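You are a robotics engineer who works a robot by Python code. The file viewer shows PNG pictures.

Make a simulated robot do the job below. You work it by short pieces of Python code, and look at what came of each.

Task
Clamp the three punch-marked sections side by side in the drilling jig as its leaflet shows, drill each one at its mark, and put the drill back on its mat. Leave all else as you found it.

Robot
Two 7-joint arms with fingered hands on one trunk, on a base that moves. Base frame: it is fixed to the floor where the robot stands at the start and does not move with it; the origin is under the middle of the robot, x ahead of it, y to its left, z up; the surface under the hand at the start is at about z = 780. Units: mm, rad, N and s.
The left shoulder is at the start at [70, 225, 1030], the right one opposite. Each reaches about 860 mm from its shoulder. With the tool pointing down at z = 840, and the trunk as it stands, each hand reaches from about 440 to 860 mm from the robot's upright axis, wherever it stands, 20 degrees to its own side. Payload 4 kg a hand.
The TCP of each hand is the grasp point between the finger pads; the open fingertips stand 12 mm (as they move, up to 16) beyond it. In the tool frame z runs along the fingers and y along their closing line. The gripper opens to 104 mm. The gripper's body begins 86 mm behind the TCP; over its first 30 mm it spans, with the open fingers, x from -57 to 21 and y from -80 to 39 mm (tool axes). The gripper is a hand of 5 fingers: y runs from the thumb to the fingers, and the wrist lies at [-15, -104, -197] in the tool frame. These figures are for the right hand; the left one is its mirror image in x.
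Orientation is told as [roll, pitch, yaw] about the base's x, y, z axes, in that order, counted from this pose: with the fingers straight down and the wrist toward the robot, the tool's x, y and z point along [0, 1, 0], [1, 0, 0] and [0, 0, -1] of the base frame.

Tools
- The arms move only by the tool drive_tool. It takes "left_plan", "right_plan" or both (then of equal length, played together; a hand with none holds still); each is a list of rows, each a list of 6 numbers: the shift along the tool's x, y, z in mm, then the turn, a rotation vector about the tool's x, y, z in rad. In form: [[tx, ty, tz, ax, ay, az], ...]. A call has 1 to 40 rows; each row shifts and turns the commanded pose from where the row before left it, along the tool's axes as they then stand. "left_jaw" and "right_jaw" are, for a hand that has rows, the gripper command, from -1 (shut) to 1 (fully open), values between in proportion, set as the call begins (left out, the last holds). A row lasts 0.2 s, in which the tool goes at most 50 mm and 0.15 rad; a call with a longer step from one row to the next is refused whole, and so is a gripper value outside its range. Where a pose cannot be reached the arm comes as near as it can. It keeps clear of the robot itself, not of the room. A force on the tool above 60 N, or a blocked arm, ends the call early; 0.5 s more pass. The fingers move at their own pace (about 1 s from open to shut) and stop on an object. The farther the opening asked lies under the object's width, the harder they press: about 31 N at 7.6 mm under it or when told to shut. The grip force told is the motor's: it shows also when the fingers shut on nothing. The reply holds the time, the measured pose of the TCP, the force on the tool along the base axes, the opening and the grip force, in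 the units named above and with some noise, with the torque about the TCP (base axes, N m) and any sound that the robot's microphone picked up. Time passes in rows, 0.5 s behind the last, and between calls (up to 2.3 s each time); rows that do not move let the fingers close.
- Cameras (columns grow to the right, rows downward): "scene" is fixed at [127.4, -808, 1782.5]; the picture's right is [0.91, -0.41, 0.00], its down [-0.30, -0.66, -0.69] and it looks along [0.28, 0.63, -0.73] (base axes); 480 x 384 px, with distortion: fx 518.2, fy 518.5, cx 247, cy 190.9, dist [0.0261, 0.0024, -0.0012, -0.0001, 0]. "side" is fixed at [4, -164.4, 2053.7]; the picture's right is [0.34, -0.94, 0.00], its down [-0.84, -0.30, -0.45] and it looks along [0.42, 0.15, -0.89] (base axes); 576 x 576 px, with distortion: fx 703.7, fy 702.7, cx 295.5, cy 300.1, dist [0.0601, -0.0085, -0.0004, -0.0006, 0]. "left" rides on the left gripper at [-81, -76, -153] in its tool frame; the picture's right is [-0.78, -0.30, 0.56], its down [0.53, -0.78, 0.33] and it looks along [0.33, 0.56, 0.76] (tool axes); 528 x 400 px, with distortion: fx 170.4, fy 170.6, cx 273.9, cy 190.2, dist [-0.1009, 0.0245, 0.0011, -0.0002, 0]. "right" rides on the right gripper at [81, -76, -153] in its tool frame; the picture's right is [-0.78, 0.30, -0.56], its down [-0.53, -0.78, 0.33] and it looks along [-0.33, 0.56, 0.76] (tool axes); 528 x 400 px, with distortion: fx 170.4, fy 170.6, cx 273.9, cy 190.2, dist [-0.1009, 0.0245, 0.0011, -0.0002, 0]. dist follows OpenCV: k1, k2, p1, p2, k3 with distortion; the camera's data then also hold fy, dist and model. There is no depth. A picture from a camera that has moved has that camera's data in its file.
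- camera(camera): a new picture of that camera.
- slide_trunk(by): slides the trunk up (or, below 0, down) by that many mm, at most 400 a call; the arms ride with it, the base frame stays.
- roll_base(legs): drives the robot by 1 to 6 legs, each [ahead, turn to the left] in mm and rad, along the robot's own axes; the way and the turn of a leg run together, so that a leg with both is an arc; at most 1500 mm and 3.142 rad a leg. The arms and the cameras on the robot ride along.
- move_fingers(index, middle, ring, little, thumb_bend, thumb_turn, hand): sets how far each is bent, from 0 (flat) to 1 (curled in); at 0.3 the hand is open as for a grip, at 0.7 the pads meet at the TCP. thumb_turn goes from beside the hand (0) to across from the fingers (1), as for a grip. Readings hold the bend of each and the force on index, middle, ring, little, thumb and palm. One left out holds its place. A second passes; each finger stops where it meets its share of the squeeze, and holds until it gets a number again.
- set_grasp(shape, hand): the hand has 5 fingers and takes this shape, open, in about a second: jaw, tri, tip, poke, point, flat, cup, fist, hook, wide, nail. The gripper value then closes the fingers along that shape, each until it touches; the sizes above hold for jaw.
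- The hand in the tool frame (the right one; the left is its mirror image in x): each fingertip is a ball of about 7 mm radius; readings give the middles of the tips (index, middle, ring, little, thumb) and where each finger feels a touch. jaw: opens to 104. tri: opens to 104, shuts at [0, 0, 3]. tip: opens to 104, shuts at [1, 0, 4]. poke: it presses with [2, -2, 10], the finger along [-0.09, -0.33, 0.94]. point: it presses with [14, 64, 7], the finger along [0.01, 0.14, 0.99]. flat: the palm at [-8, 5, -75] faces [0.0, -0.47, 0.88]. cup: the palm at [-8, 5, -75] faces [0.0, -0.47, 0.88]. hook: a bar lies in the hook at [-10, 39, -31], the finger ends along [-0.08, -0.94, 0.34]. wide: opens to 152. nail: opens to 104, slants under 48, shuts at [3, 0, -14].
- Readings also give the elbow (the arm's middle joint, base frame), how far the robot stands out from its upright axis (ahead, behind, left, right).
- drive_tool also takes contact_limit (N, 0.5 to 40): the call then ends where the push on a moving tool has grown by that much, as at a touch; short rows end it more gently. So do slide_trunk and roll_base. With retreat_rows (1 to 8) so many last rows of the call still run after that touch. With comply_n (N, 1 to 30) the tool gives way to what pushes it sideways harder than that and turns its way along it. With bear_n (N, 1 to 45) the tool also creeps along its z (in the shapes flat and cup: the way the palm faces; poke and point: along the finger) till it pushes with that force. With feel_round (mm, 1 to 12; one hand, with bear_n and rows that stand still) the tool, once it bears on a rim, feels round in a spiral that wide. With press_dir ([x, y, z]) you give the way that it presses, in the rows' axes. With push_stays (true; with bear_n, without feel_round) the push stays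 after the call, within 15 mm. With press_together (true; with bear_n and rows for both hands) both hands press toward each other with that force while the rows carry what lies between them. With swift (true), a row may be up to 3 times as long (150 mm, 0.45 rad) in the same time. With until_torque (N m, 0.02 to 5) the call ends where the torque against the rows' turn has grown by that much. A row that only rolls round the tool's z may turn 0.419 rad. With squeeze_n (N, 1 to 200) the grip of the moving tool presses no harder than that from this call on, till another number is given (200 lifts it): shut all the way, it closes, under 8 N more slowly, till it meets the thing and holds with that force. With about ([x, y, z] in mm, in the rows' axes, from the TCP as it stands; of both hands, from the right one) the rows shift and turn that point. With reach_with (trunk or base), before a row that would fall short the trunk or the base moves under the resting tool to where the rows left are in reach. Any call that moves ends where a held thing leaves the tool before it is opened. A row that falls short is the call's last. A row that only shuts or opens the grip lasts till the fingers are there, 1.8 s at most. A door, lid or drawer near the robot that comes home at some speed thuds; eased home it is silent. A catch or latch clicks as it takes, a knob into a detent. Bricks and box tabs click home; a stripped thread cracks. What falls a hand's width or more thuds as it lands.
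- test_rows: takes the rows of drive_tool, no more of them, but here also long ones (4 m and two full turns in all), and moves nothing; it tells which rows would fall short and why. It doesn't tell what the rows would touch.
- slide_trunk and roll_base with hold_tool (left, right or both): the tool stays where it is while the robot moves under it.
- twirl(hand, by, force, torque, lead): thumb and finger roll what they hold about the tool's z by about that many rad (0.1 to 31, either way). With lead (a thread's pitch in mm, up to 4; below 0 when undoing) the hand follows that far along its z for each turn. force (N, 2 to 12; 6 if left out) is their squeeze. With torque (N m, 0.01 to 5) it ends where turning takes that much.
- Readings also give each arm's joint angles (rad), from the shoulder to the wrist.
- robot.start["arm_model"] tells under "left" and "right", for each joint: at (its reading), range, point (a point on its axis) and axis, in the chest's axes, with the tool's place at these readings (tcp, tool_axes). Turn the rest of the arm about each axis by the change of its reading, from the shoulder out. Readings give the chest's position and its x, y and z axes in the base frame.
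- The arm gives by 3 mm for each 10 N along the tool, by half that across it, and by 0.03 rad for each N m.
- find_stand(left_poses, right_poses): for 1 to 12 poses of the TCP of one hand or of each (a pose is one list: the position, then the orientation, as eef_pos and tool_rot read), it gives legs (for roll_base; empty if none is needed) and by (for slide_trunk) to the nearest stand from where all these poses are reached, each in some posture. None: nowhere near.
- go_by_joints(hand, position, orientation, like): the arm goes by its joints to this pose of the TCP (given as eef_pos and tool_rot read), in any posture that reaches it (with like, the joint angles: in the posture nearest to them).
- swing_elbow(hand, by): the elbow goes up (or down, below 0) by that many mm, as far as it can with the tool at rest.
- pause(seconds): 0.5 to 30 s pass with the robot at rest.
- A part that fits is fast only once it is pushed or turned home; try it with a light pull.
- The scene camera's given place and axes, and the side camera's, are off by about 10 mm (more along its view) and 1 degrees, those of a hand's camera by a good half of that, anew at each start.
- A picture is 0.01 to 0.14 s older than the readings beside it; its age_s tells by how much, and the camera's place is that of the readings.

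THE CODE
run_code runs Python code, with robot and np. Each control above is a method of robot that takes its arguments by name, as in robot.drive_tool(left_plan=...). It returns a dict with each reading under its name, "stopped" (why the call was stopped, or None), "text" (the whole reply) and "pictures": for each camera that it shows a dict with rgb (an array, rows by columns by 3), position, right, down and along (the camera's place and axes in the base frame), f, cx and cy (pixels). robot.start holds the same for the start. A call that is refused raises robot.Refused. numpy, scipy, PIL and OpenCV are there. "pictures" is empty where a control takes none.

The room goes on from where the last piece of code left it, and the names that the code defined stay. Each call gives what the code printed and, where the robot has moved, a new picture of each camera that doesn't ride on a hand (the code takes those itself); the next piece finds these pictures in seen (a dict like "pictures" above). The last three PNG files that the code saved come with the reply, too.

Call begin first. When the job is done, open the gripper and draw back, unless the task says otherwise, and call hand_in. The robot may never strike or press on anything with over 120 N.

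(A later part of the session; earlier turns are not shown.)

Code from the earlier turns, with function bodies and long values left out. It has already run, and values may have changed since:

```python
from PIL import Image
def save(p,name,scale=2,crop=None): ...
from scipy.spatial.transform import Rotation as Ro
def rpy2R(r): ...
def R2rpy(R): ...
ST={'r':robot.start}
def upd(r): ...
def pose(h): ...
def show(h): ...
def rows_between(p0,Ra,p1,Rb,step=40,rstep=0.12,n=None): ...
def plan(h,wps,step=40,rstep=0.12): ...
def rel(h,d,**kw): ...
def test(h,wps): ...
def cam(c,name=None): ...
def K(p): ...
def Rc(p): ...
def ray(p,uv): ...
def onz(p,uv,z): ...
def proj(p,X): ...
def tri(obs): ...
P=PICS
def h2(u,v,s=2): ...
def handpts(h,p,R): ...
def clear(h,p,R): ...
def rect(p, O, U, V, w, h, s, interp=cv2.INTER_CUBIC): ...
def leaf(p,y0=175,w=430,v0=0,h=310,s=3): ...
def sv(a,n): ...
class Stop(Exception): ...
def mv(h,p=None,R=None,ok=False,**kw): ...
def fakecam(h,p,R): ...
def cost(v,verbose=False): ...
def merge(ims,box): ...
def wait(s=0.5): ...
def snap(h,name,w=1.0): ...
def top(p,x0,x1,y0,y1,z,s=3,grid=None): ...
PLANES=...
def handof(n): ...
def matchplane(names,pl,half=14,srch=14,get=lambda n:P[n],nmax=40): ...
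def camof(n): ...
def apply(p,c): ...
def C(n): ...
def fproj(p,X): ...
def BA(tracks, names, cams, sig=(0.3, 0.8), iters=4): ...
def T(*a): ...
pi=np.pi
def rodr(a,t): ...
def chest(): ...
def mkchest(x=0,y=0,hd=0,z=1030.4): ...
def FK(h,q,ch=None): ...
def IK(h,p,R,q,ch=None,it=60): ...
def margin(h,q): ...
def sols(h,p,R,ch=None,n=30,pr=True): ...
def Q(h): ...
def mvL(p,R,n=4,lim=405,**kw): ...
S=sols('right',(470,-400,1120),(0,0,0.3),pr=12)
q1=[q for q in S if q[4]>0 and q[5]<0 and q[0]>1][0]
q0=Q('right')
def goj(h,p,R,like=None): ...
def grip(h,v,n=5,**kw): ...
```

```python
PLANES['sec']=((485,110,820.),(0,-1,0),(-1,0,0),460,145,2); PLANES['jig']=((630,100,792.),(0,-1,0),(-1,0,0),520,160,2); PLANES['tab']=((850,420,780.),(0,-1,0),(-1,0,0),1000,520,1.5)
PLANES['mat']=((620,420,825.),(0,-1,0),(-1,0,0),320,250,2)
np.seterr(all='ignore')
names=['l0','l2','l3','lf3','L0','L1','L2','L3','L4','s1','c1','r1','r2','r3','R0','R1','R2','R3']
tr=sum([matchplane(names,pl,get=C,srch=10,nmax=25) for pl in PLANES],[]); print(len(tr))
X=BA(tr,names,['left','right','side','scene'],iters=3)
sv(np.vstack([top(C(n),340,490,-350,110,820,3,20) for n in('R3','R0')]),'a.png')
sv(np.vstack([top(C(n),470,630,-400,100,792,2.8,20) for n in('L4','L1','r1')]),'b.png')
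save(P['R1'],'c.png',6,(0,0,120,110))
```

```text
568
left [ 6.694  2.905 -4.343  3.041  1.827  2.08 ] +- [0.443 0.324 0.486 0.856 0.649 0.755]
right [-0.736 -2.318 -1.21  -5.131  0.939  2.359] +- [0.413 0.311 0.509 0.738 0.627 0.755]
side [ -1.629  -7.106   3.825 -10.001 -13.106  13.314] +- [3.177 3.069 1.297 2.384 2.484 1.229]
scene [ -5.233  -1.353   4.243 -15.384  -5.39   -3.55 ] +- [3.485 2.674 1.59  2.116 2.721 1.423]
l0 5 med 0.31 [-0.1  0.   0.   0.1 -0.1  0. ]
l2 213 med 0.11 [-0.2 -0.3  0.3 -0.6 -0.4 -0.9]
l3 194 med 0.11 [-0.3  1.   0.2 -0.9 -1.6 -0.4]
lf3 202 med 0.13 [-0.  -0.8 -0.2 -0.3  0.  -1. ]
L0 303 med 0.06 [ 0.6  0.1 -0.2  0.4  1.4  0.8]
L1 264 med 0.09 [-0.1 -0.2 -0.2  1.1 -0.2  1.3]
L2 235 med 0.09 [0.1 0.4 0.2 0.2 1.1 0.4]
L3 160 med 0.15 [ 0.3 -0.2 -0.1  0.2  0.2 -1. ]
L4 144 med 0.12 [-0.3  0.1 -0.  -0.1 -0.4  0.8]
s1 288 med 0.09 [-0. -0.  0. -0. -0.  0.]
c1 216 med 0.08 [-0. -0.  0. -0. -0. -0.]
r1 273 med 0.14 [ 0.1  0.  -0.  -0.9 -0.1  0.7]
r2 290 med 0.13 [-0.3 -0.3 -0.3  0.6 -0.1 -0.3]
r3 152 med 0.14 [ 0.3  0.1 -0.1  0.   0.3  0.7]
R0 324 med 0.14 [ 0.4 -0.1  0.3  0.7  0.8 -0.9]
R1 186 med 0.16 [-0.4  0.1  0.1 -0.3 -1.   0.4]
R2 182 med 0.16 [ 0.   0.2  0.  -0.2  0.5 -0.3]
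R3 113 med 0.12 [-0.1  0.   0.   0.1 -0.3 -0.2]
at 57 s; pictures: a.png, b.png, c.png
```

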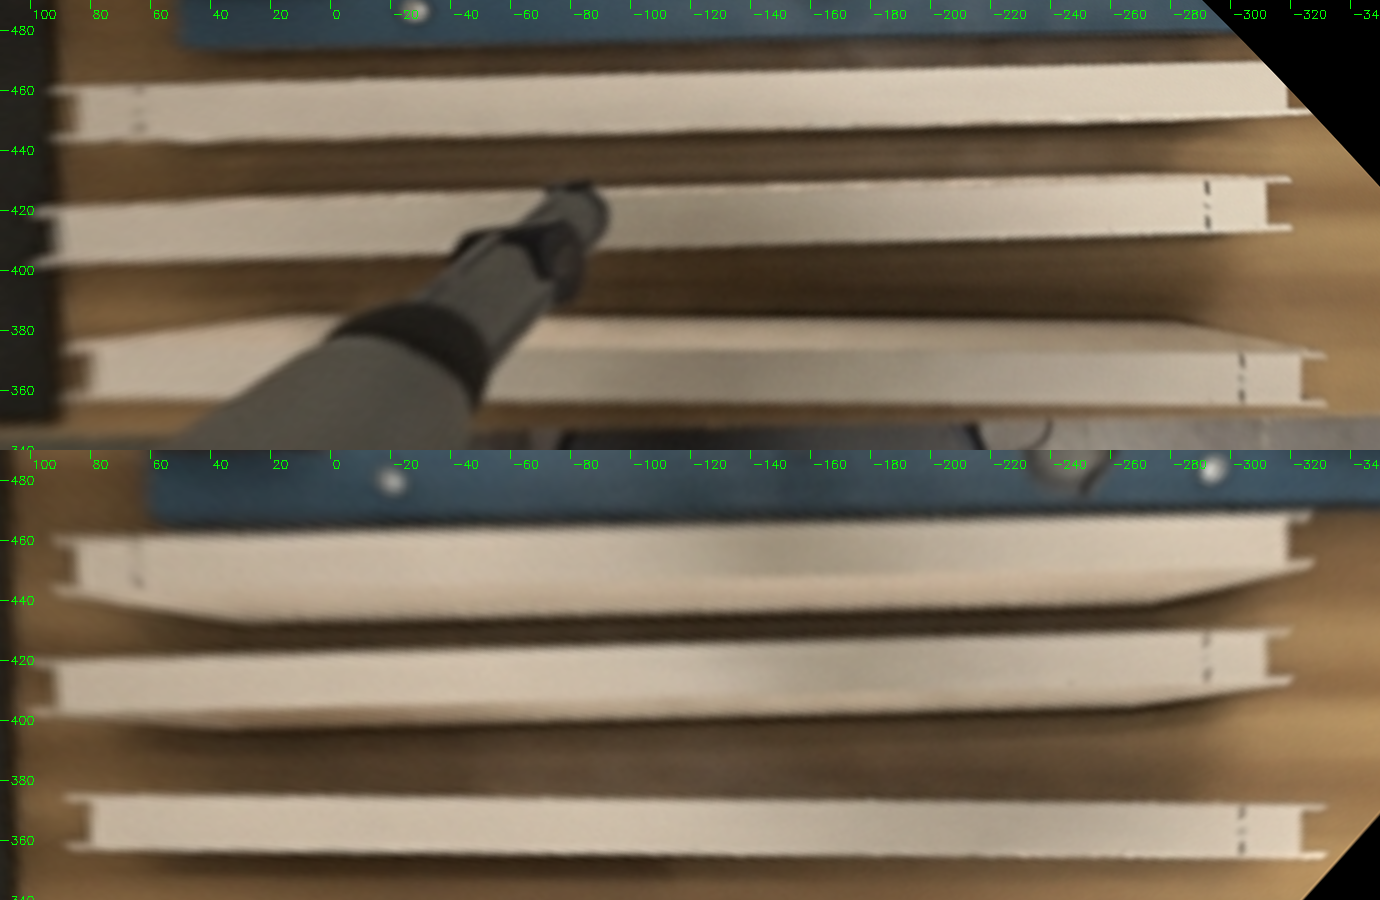

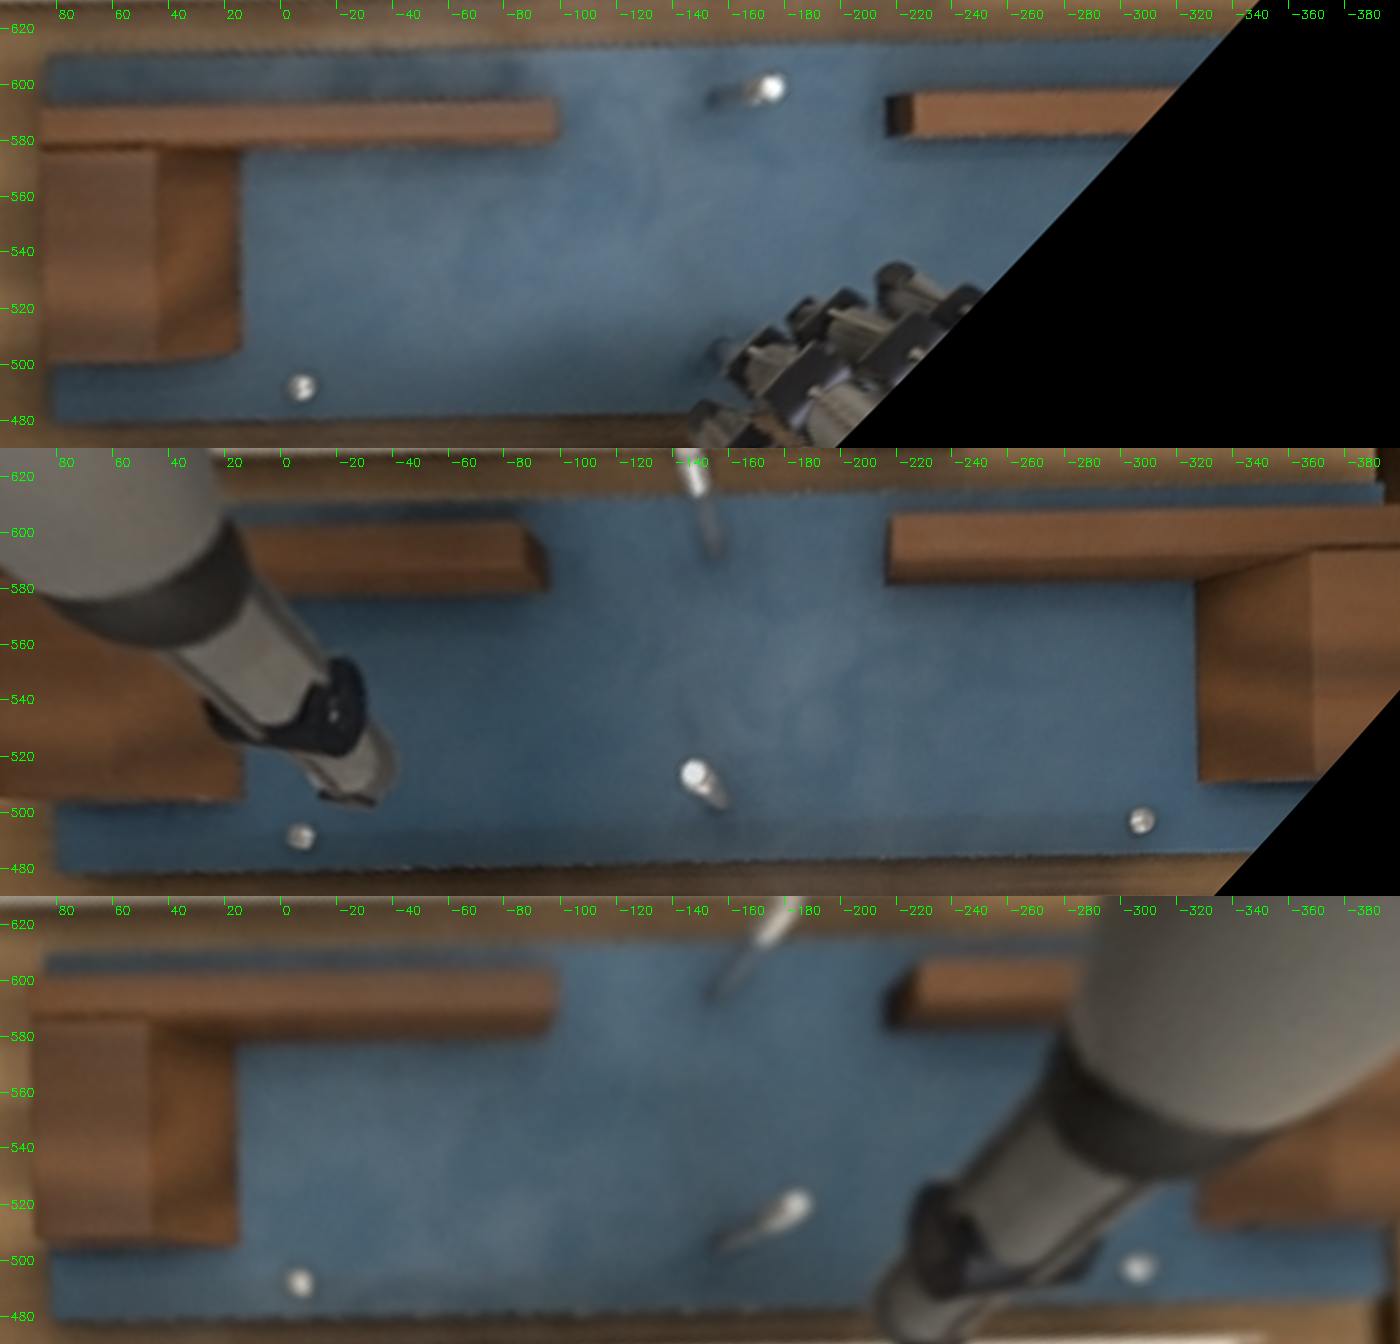

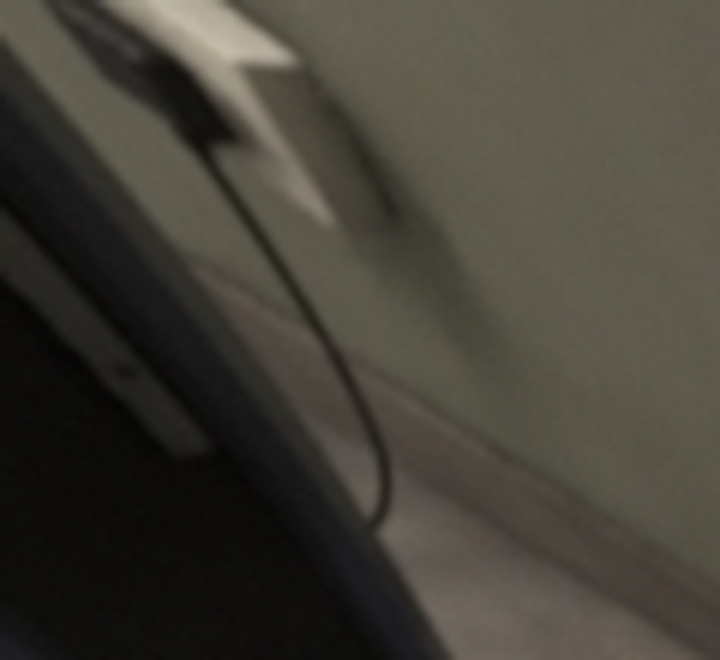

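```python
def goto(h,p,R=None,tol=0.5,n=2,**kw):
    R=pose(h)[1] if R is None else (R if np.ndim(R)==2 else rpy2R(R))
    mv(h,p,R,quiet=True,**kw)
    kw.pop('jaw',None)
    for i in range(n):
        wait(0.6); pp,RR=pose(h)
        if np.linalg.norm(pp-p)<tol and Ro.from_matrix(RR.T@R).magnitude()<0.003: break
        mv(h,p,R,quiet=True,**kw)
    show(h)
JY=0.018; JC=np.array([580.2,-156.3,792.]); Rj=Ro.from_euler('z',JY).as_matrix()
def J(dx,dy,dz): return JC+Rj@np.array([dx,dy,dz])
goto('right',(365.3,-100,845),(0,0,pi-0.0077),jaw=-0.3)
mv('right',(365.3,-100,812),contact_limit=5,step=10)
snap('right','R5',0.5); save(P['R5'],'a.png',2)
grip('right',-1,7,squeeze_n=20)
```

```text
right t 59.6 pos [365.6, -100.5, 845.2] rot [0.0, 0.0, 3.131] F [0.0, -0.1, -0.1] T [-0.01, 0.0, 0.01] gap 35.0 gf 0.0 ff [0.1, 0.1, 0.0, 0.0, 0.1, 0.1]
right t 61.3 pos [363.4, -98.3, 811.4] rot [0.0, -0.001, 3.131] F [0.0, 0.5, 0.6] T [0.0, 0.02, 0.02] gap 35.0 gf 0.0 ff [0.0, 0.0, 0.0, 0.0, 0.0, 0.1]
right t 64.0 pos [363.5, -98.3, 811.5] rot [0.0, -0.001, 3.132] F [0.2, -0.4, 0.4] T [-0.04, 0.0, 0.04] gap 10.7 gf 20.3 ff [10.8, 4.0, 3.7, 0.2, 18.6, 0.1]
  > right_touch: [[5.9, 5.6, 4.5], [-10.6, 4.9, 3.2], [-26.9, 4.1, 1.0], -, [0.2, -11.8, 3.0]]
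[0.67, 0.68, 0.68, 0.71, 0.62, 1.0] [[5.6, 10.3, 4.7], [-11.6, 10.8, 3.2], [-28.3, 8.7, 0.8], [-42.3, 8.0, -13.0], [0.5, -17.8, 3.4]]
at 64 s; pictures: scene, side, a.png
```

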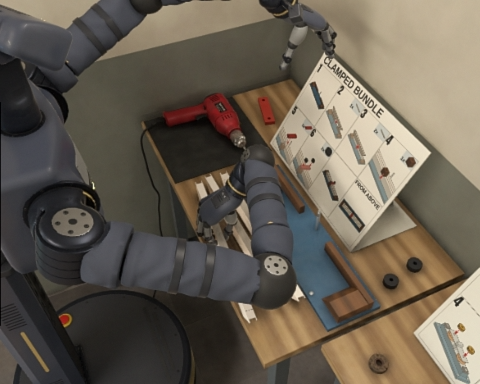

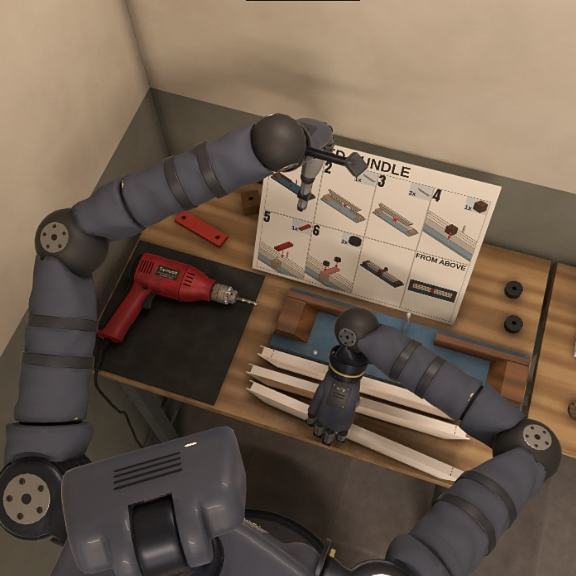

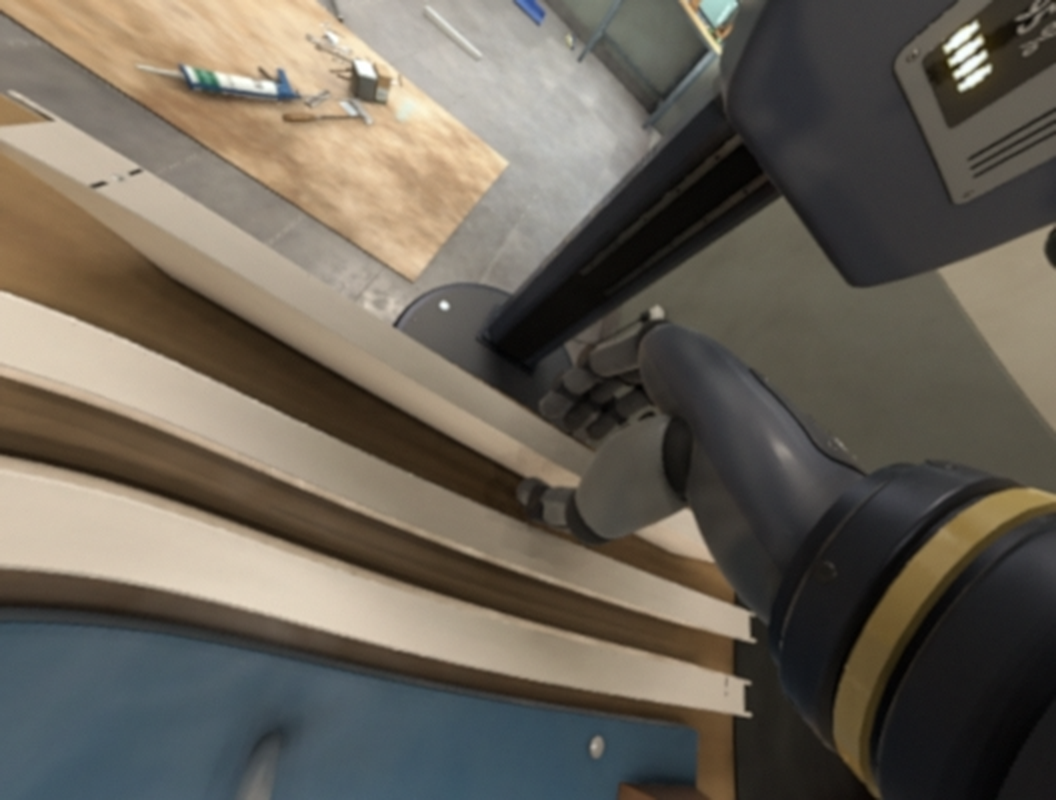

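```python
snap('right','R6',0)
rel('right',(0,0,12),step=6)
snap('right','R7',1); snap('left','L6',0); P['s3']=cam('side')
print(ST['r']['right_mean force'],ST['r']['right_torque'],ST['r']['right_fingertips'],ST['r']['right_finger forces'])
sv(np.vstack([top(C('R6'),320,440,-350,110,820,3,20),top(C('R7'),320,440,-350,110,832,3,20),top(C('s3'),320,440,-350,110,832,3,20)]),'a.png')
save(P['R7'],'b.png',2)
```

```text
right t 64.8 pos [363.5, -99.7, 823.2] rot [0.0, 0.0, 3.131] F [0.2, 0.5, -1.1] T [0.01, 0.02, 0.05] gap 9.9 gf 20.0 ff [10.9, 4.4, 3.1, 0.0, 18.4, 0.0]
  > right_touch: [[3.8, 7.8, 4.2], [-10.7, 5.0, 3.0], [-27.0, 3.0, 1.7], -, [1.0, -10.5, 3.4]]
[-0.19, -0.23, -1.67] [0.08, 0.0, 0.01] [[5.0, 12.2, 4.4], [-10.8, 9.8, 3.1], [-27.0, 8.1, 1.0], [-42.4, 6.9, -13.4], [2.6, -14.9, 3.2]] [11.5, 4.3, 3.6, 0.0, 19.3, 0.0]
at 66 s; pictures: scene, side, a.png, b.png
```

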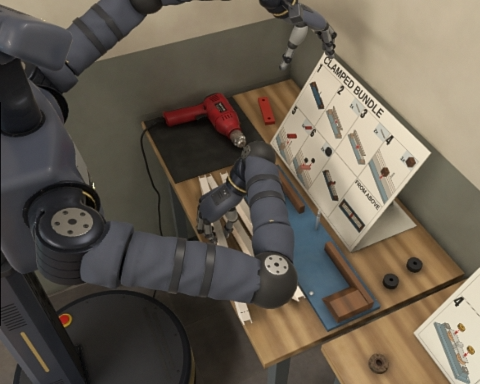

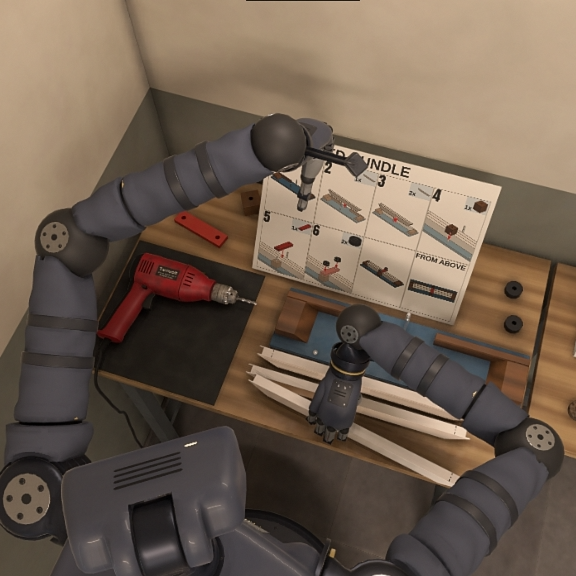

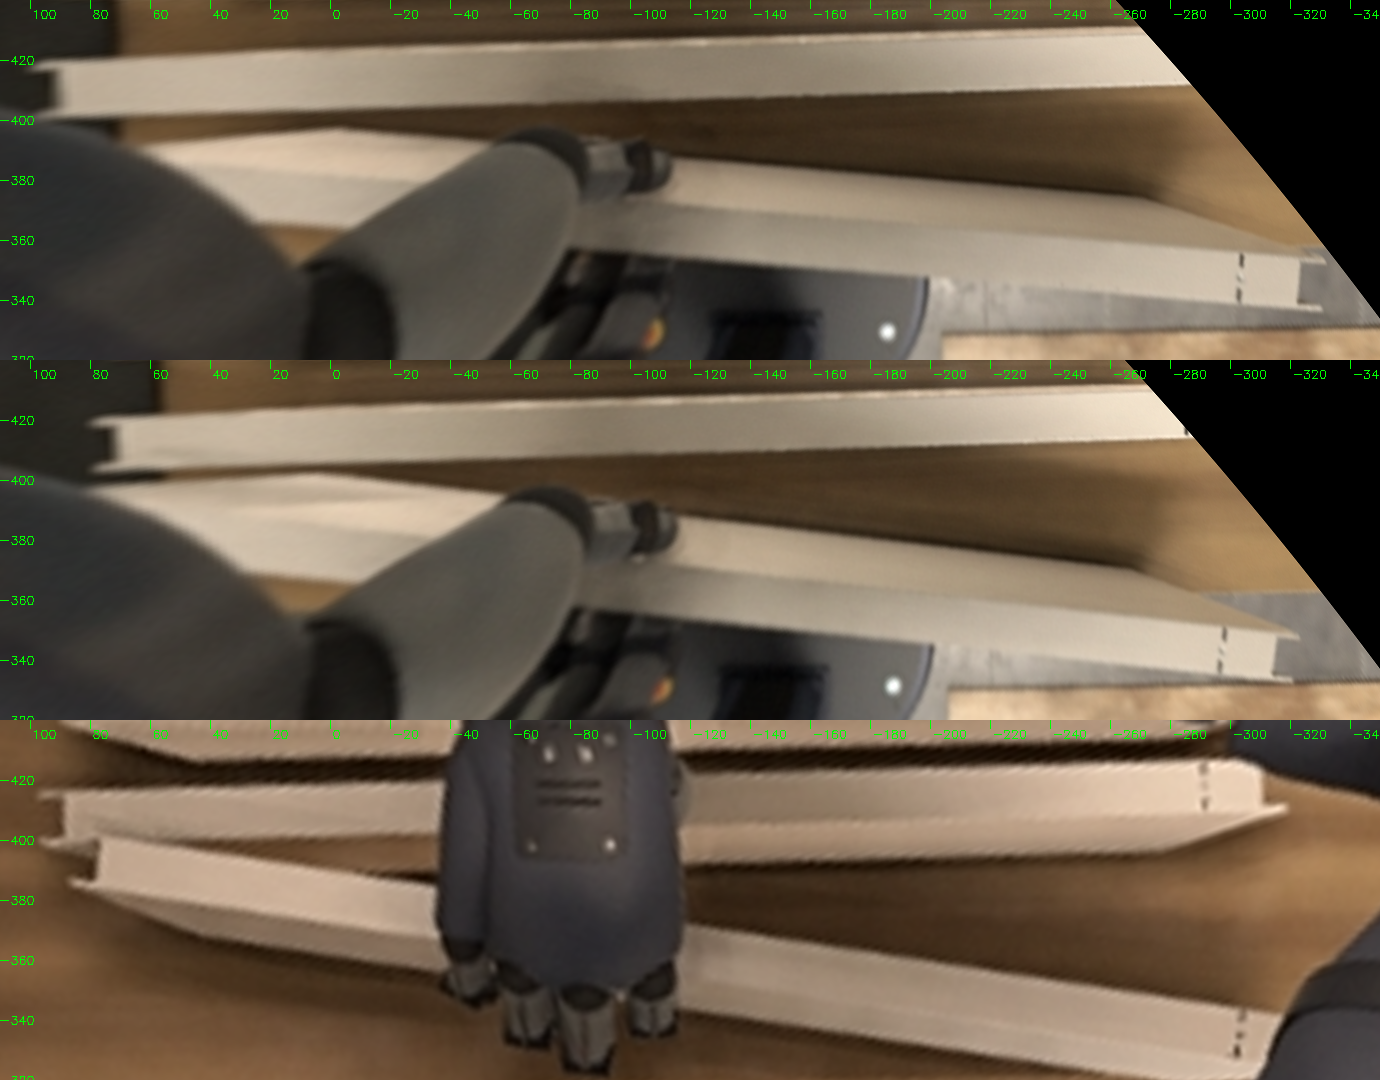

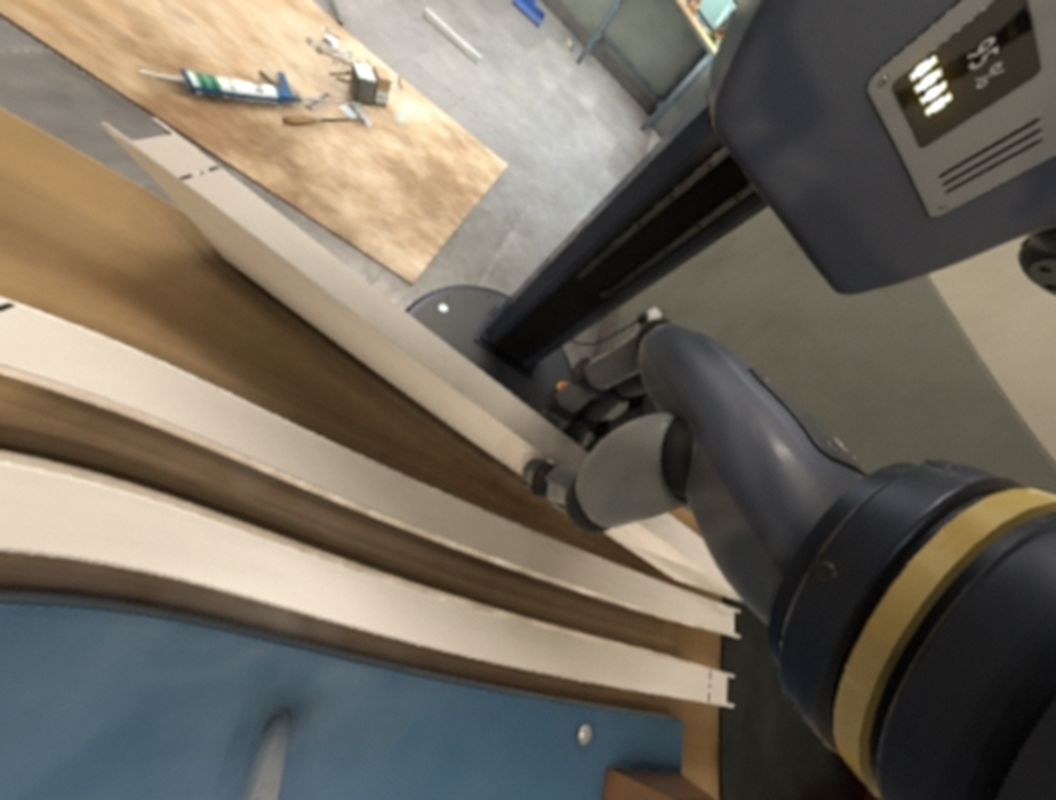

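```python
mv('right',(366,-99.5,820),(0,0,pi+0.12),step=3,rstep=0.03)
r=mv('right',(366,-99.5,808),contact_limit=3,step=3,ok=True)
wait(0.5); print(ST['r']['right_mean force'])
snap('right','R8',0); P['s4']=cam('side')
sv(np.vstack([top(C('R8'),320,440,-350,110,820,3,20),top(C('s4'),320,440,-350,110,820,3,20)]),'a.png')
```

```text
right t 67.1 pos [366.4, -98.9, 819.8] rot [0.0, -0.003, -3.017] F [-0.6, 0.3, -1.5] T [0.0, 0.02, -0.02] gap 10.2 gf 20.4 ff [10.8, 4.1, 4.0, 0.0, 19.1, 0.0]
  > right_touch: [[6.9, 8.0, 4.2], [-11.2, 5.1, 3.6], [-26.9, 3.7, 1.1], -, [0.5, -12.5, 2.8]]
STOPPED: stopped in row 4 (right hand): the force on the tool changed by as much as was asked; the commanded pose now lies on the row's line, as far along as the tool got
right t 68.6 pos [367.0, -100.1, 811.3] rot [0.002, -0.003, -3.019] F [0.1, -0.4, -0.1] T [-0.07, 0.03, 0.0] gap 10.1 gf 19.7 ff [11.3, 4.5, 4.3, 0.0, 19.9, 0.1]
  > right_touch: [[6.9, 7.5, 4.1], [-11.0, 5.9, 3.0], [-26.7, 4.3, 1.1], -, [-0.9, -10.6, 3.8]]
[0.15, -0.79, -1.08]
at 69 s; pictures: scene, side, a.png
```

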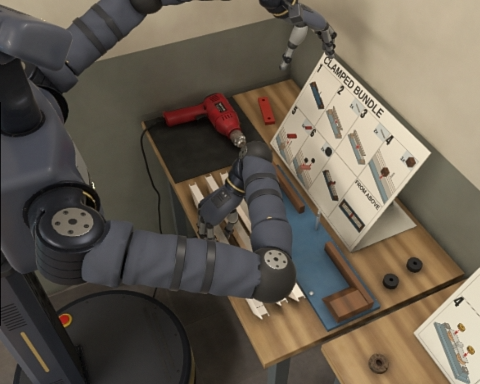

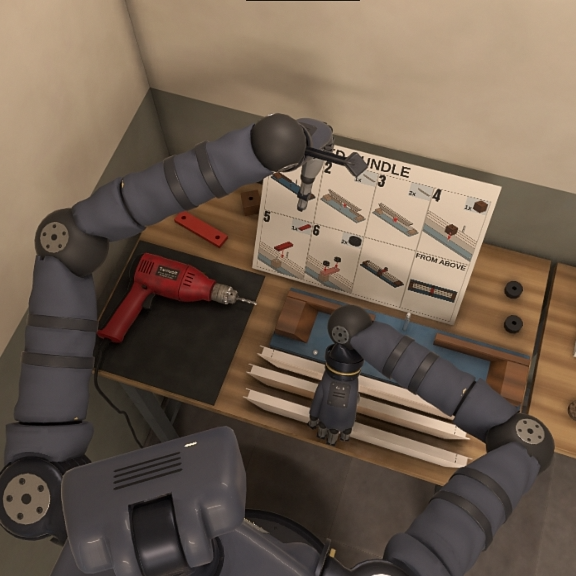

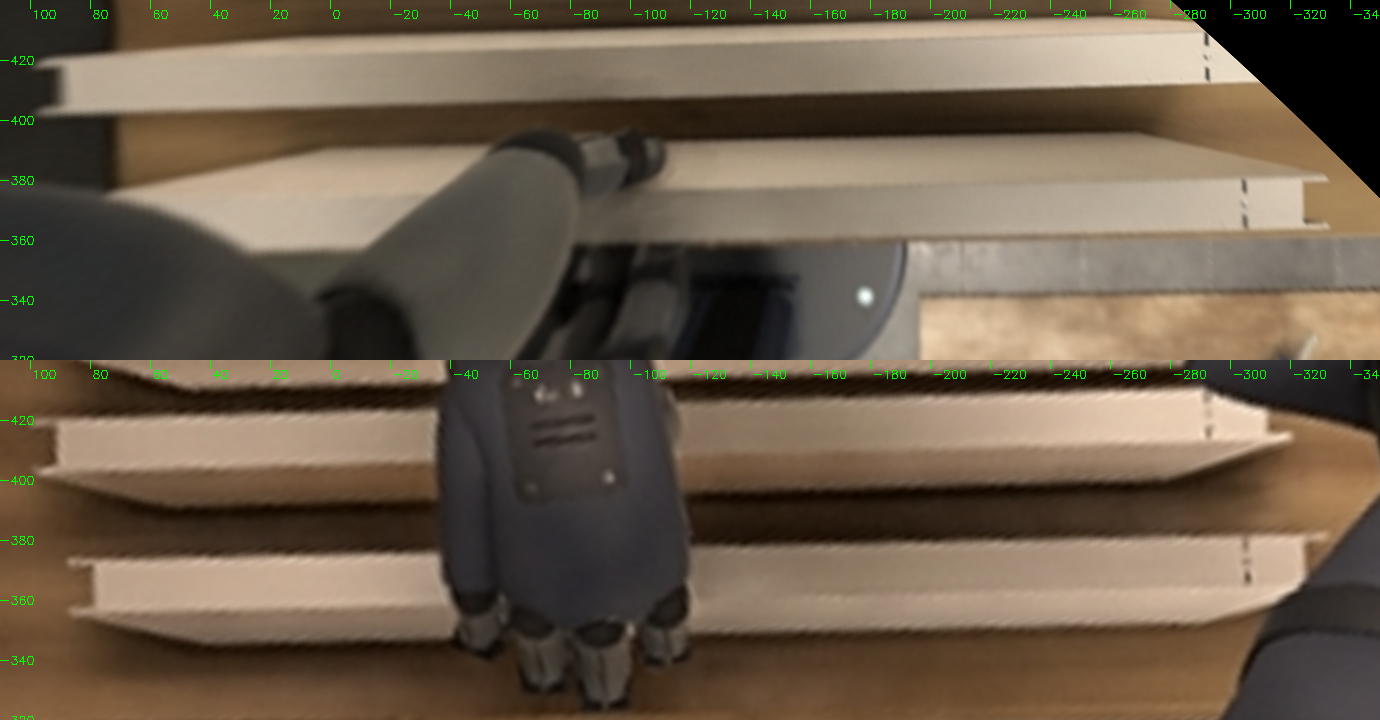

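```python
rel('right',(0,0,-0.8),quiet=True)
grip('right',-0.35,5)
rel('right',(0,0,45),step=15)
upd(robot.set_grasp(shape='tri',hand='right')); grip('right',-0.35,5)
mv('right',(368.4,-123,850),(0,0,pi+0.0215))
for i in range(4): wait(0.7); print(ST['r']['right_eef_pos'],ST['r']['right_tool_rot'])
snap('right','R9',0); save(P['R9'],'b.png',2)
sv(top(C('R9'),320,440,-350,110,820,3,20),'a.png')
```

```text
right t 71.4 pos [365.7, -101.7, 810.8] rot [0.0, -0.003, -3.017] F [-0.4, 0.7, 0.3] T [0.02, 0.01, -0.01] gap 34.9 gf 0.0 ff [0.0, 0.0, 0.0, 0.0, 0.0, 0.0]
[0.57, 0.58, 0.57, 0.57, 0.56, 1.0] [[6.6, 23.8, 4.7], [-9.8, 23.4, 3.1], [-28.6, 25.1, 0.2], [-42.6, 26.5, -11.7], [-0.3, -25.6, 3.8]]
right t 72.4 pos [363.7, -100.8, 857.1] rot [0.0, -0.003, -3.017] F [-1.2, 0.0, -0.6] T [0.01, 0.04, -0.02] gap 34.9 gf 0.1 ff [0.0, 0.0, 0.0, 0.1, 0.1, 0.0]
right t 75.7 pos [364.1, -99.9, 857.1] rot [0.0, -0.003, -3.017] F [-0.3, -0.6, 0.0] T [0.0, -0.04, -0.04] gap 34.8 gf 0.1 ff [0.1, 0.0, 0.0, 0.0, 0.1, 0.0]
[0.57, 0.57, 0.95, 0.96, 0.56, 1.0] [[8.9, 23.5, 3.2], [-9.2, 24.7, 4.3], [-25.0, -6.8, -55.4], [-36.0, -8.6, -62.4], [-0.5, -24.2, 2.3]]
right t 76.5 pos [367.8, -121.9, 849.1] rot [0.002, -0.006, -3.122] F [0.4, -0.2, 0.3] T [0.0, 0.01, -0.04] gap 34.8 gf 0.0 ff [0.0, 0.0, 0.1, 0.0, 0.0, 0.0]
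[368.5, -122.6, 848.7] [0.002, -0.006, -3.122]
[368.5, -122.4, 848.8] [0.002, -0.006, -3.122]
[368.5, -122.5, 848.8] [0.002, -0.006, -3.122]
[368.5, -122.5, 848.8] [0.002, -0.006, -3.122]
at 79 s; pictures: scene, side, b.png, a.png
```

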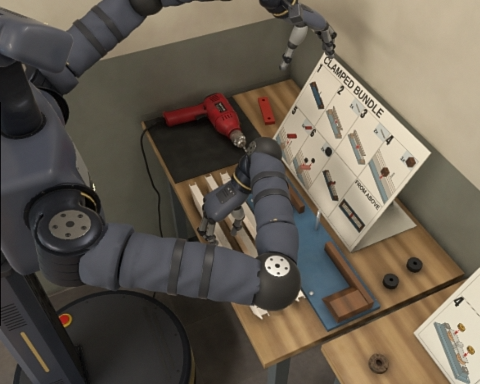

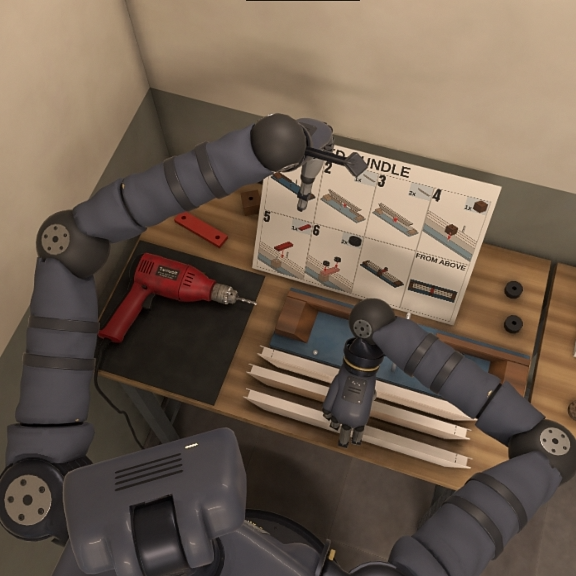

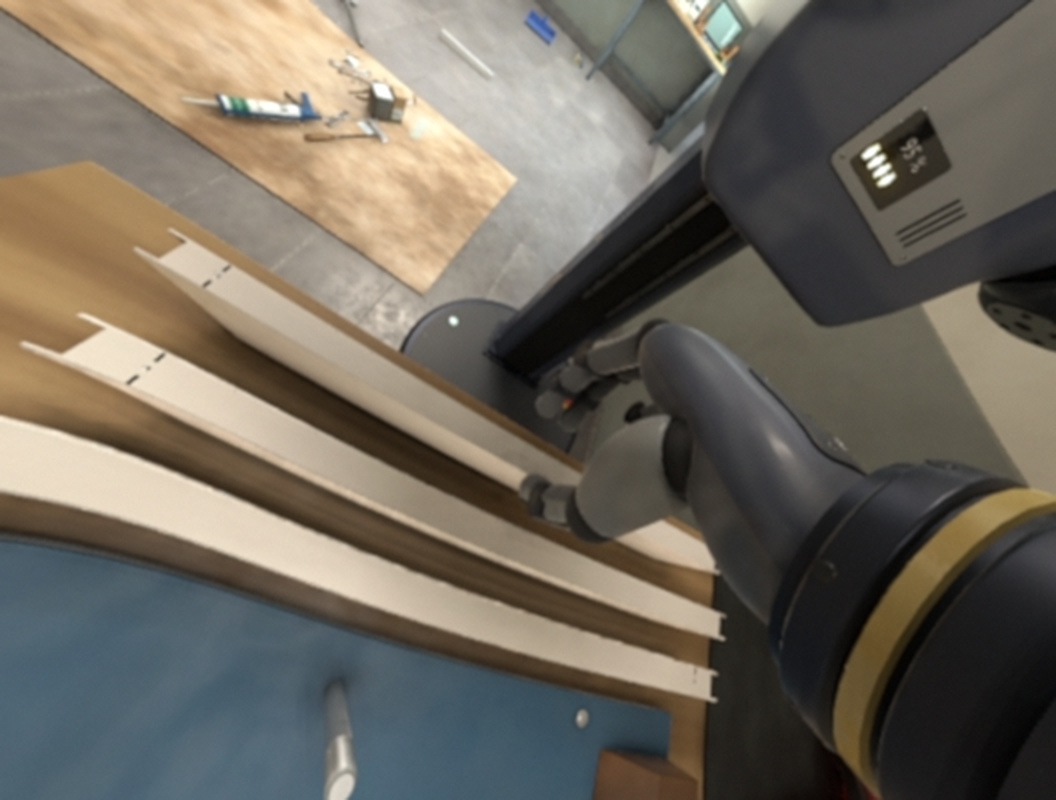

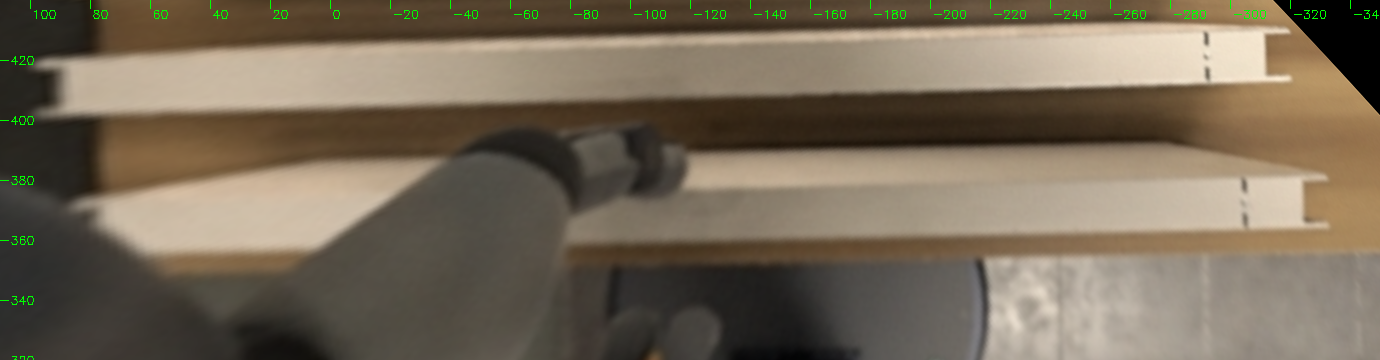

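```python
def grip(h,v,n=5,**kw):
    r=upd(robot.drive_tool(**{h+'_plan':[[0]*6]*n,h+'_jaw':v},**kw)); show(h); print(r[h+'_bend'],r[h+'_fingertips'])
mv('right',(368.4,-123,812),(0,0,pi+0.0215),contact_limit=5,step=10)
goto('right',(368.4,-123,812),(0,0,pi+0.0215))
grip('right',-1,7,squeeze_n=22)
rel('right',(0,0,15),step=5)
snap('right','R10',1); P['s5']=cam('side')
print(ST['r']['right_mean force'],ST['r']['right_torque'],ST['r']['right_fingertips'],ST['r']['right_finger forces'])
sv(np.vstack([top(C('R10'),320,440,-350,110,835,3,20),top(C('s5'),320,440,-350,110,835,3,20)]),'a.png')
```

```text
right t 81.2 pos [370.5, -122.3, 811.6] rot [0.0, 0.009, -3.122] F [-0.2, 0.2, 0.6] T [0.0, -0.02, -0.03] gap 34.8 gf 0.1 ff [0.0, 0.0, 0.0, 0.0, 0.5, 0.1]
  > right_touch: [-, -, -, -, [0.0, -37.8, -7.7]]
right t 83.9 pos [367.9, -123.6, 811.6] rot [0.004, -0.003, -3.123] F [0.2, -0.7, 0.2] T [0.0, -0.02, 0.0] gap 35.1 gf 0.0 ff [0.0, 0.0, 0.0, 0.1, 0.1, 0.0]
right t 86.8 pos [367.8, -123.9, 811.7] rot [0.005, -0.004, -3.123] F [0.3, -1.3, 0.6] T [-0.05, -0.02, 0.02] gap 11.5 gf 22.3 ff [10.7, 9.2, 0.0, 0.0, 20.0, 0.0]
  > right_touch: [[8.0, 7.2, 3.4], [-9.3, 7.0, 2.7], -, -, [0.5, -10.6, 3.1]]
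[0.66, 0.67, 1.0, 1.0, 0.63, 1.0] [[7.9, 11.0, 3.8], [-9.2, 12.6, 2.6], [-25.2, -5.0, -65.1], [-37.1, -6.5, -69.7], [0.0, -15.0, 2.3]]
right t 87.9 pos [368.4, -123.9, 826.3] rot [0.004, -0.003, -3.123] F [0.3, -0.7, -1.5] T [-0.04, 0.0, -0.01] gap 11.3 gf 21.3 ff [10.4, 9.1, 0.1, 0.1, 19.5, 0.0]
  > right_touch: [[8.1, 7.2, 3.9], [-8.5, 6.8, 3.6], -, -, [0.1, -10.7, 3.2]]
[-0.18, 0.2, -1.48] [0.0, 0.03, -0.02] [[7.9, 11.0, 3.8], [-9.2, 12.6, 2.6], [-25.1, -3.9, -66.2], [-37.1, -6.5, -69.7], [0.0, -16.3, 1.9]] [10.3, 9.2, 0.0, 0.1, 19.5, 0.1]
at 89 s; pictures: scene, side, a.png
```

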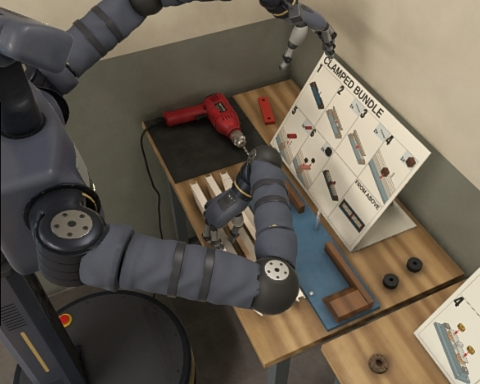

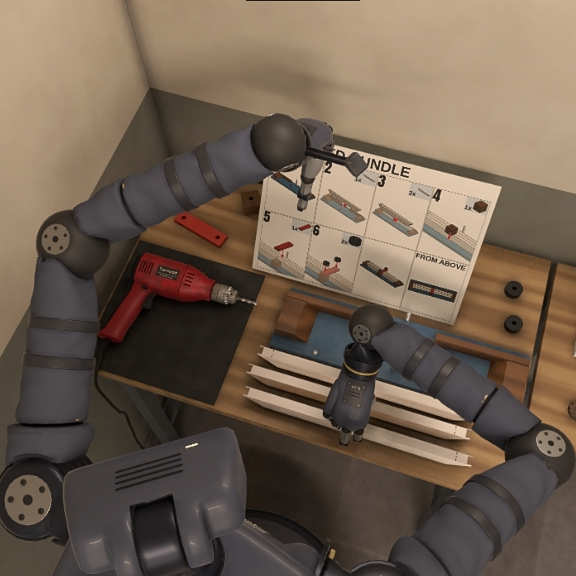

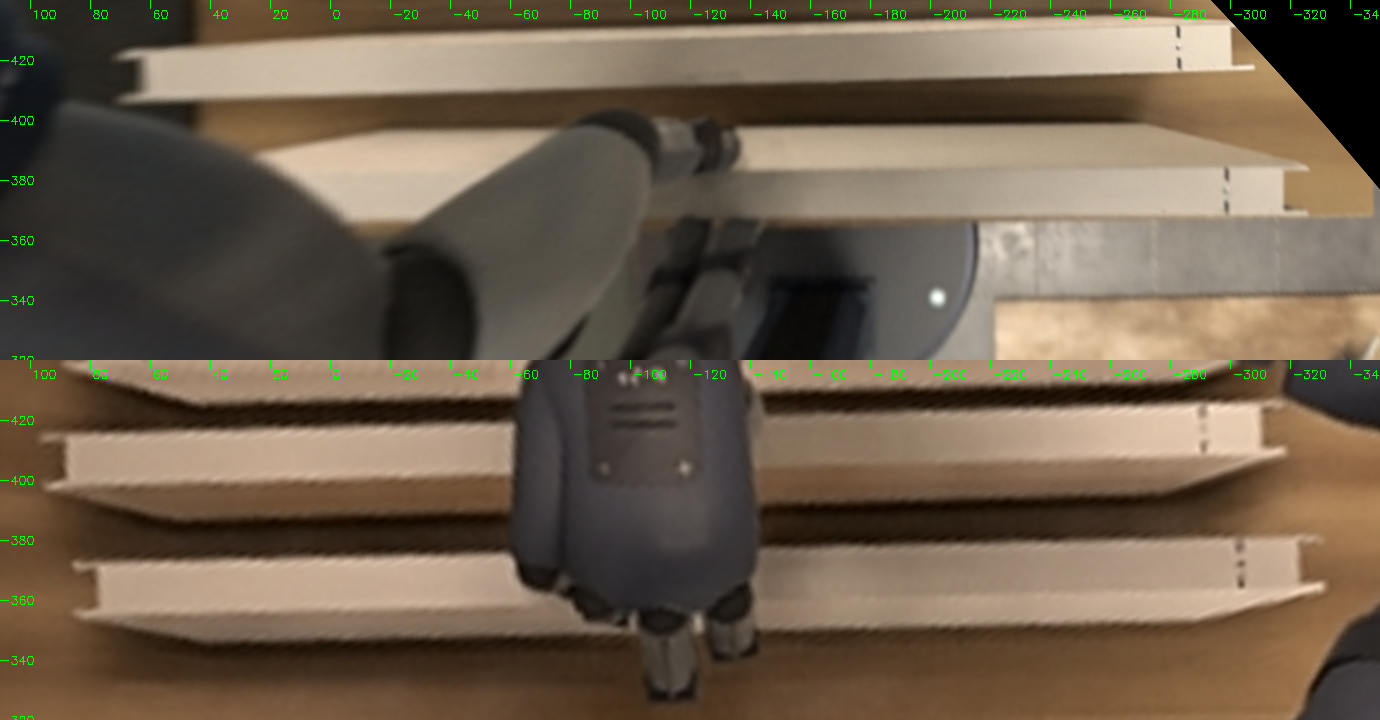

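```python
snap('right','R11',0.5); show('right'); print(ST['r']['right_mean force'])
snap('left','L7',0)
a=[np.array(Image.fromarray(P[n]['rgb'][30:300,0:380]).resize((1140,810),Image.LANCZOS)) for n in('R10','R11')]
sv(a[0],'a.png');sv(a[1],'b.png'); save(P['L7'],'c.png',5,(330,270,528,400))
```

```text
right t 89.4 pos [368.3, -122.6, 825.4] rot [0.004, -0.003, -3.123] F [0.0, 0.1, -1.5] T [0.01, 0.01, 0.02] gap 11.3 gf 21.9 ff [10.5, 9.2, 0.0, 0.0, 19.5, 0.0]
  > right_touch: [[8.2, 7.0, 4.2], [-8.9, 7.3, 3.8], -, -, [0.0, -11.0, 3.2]]
[-0.12, 0.41, -1.79]
at 89 s; pictures: scene, side, a.png, b.png, c.png
```

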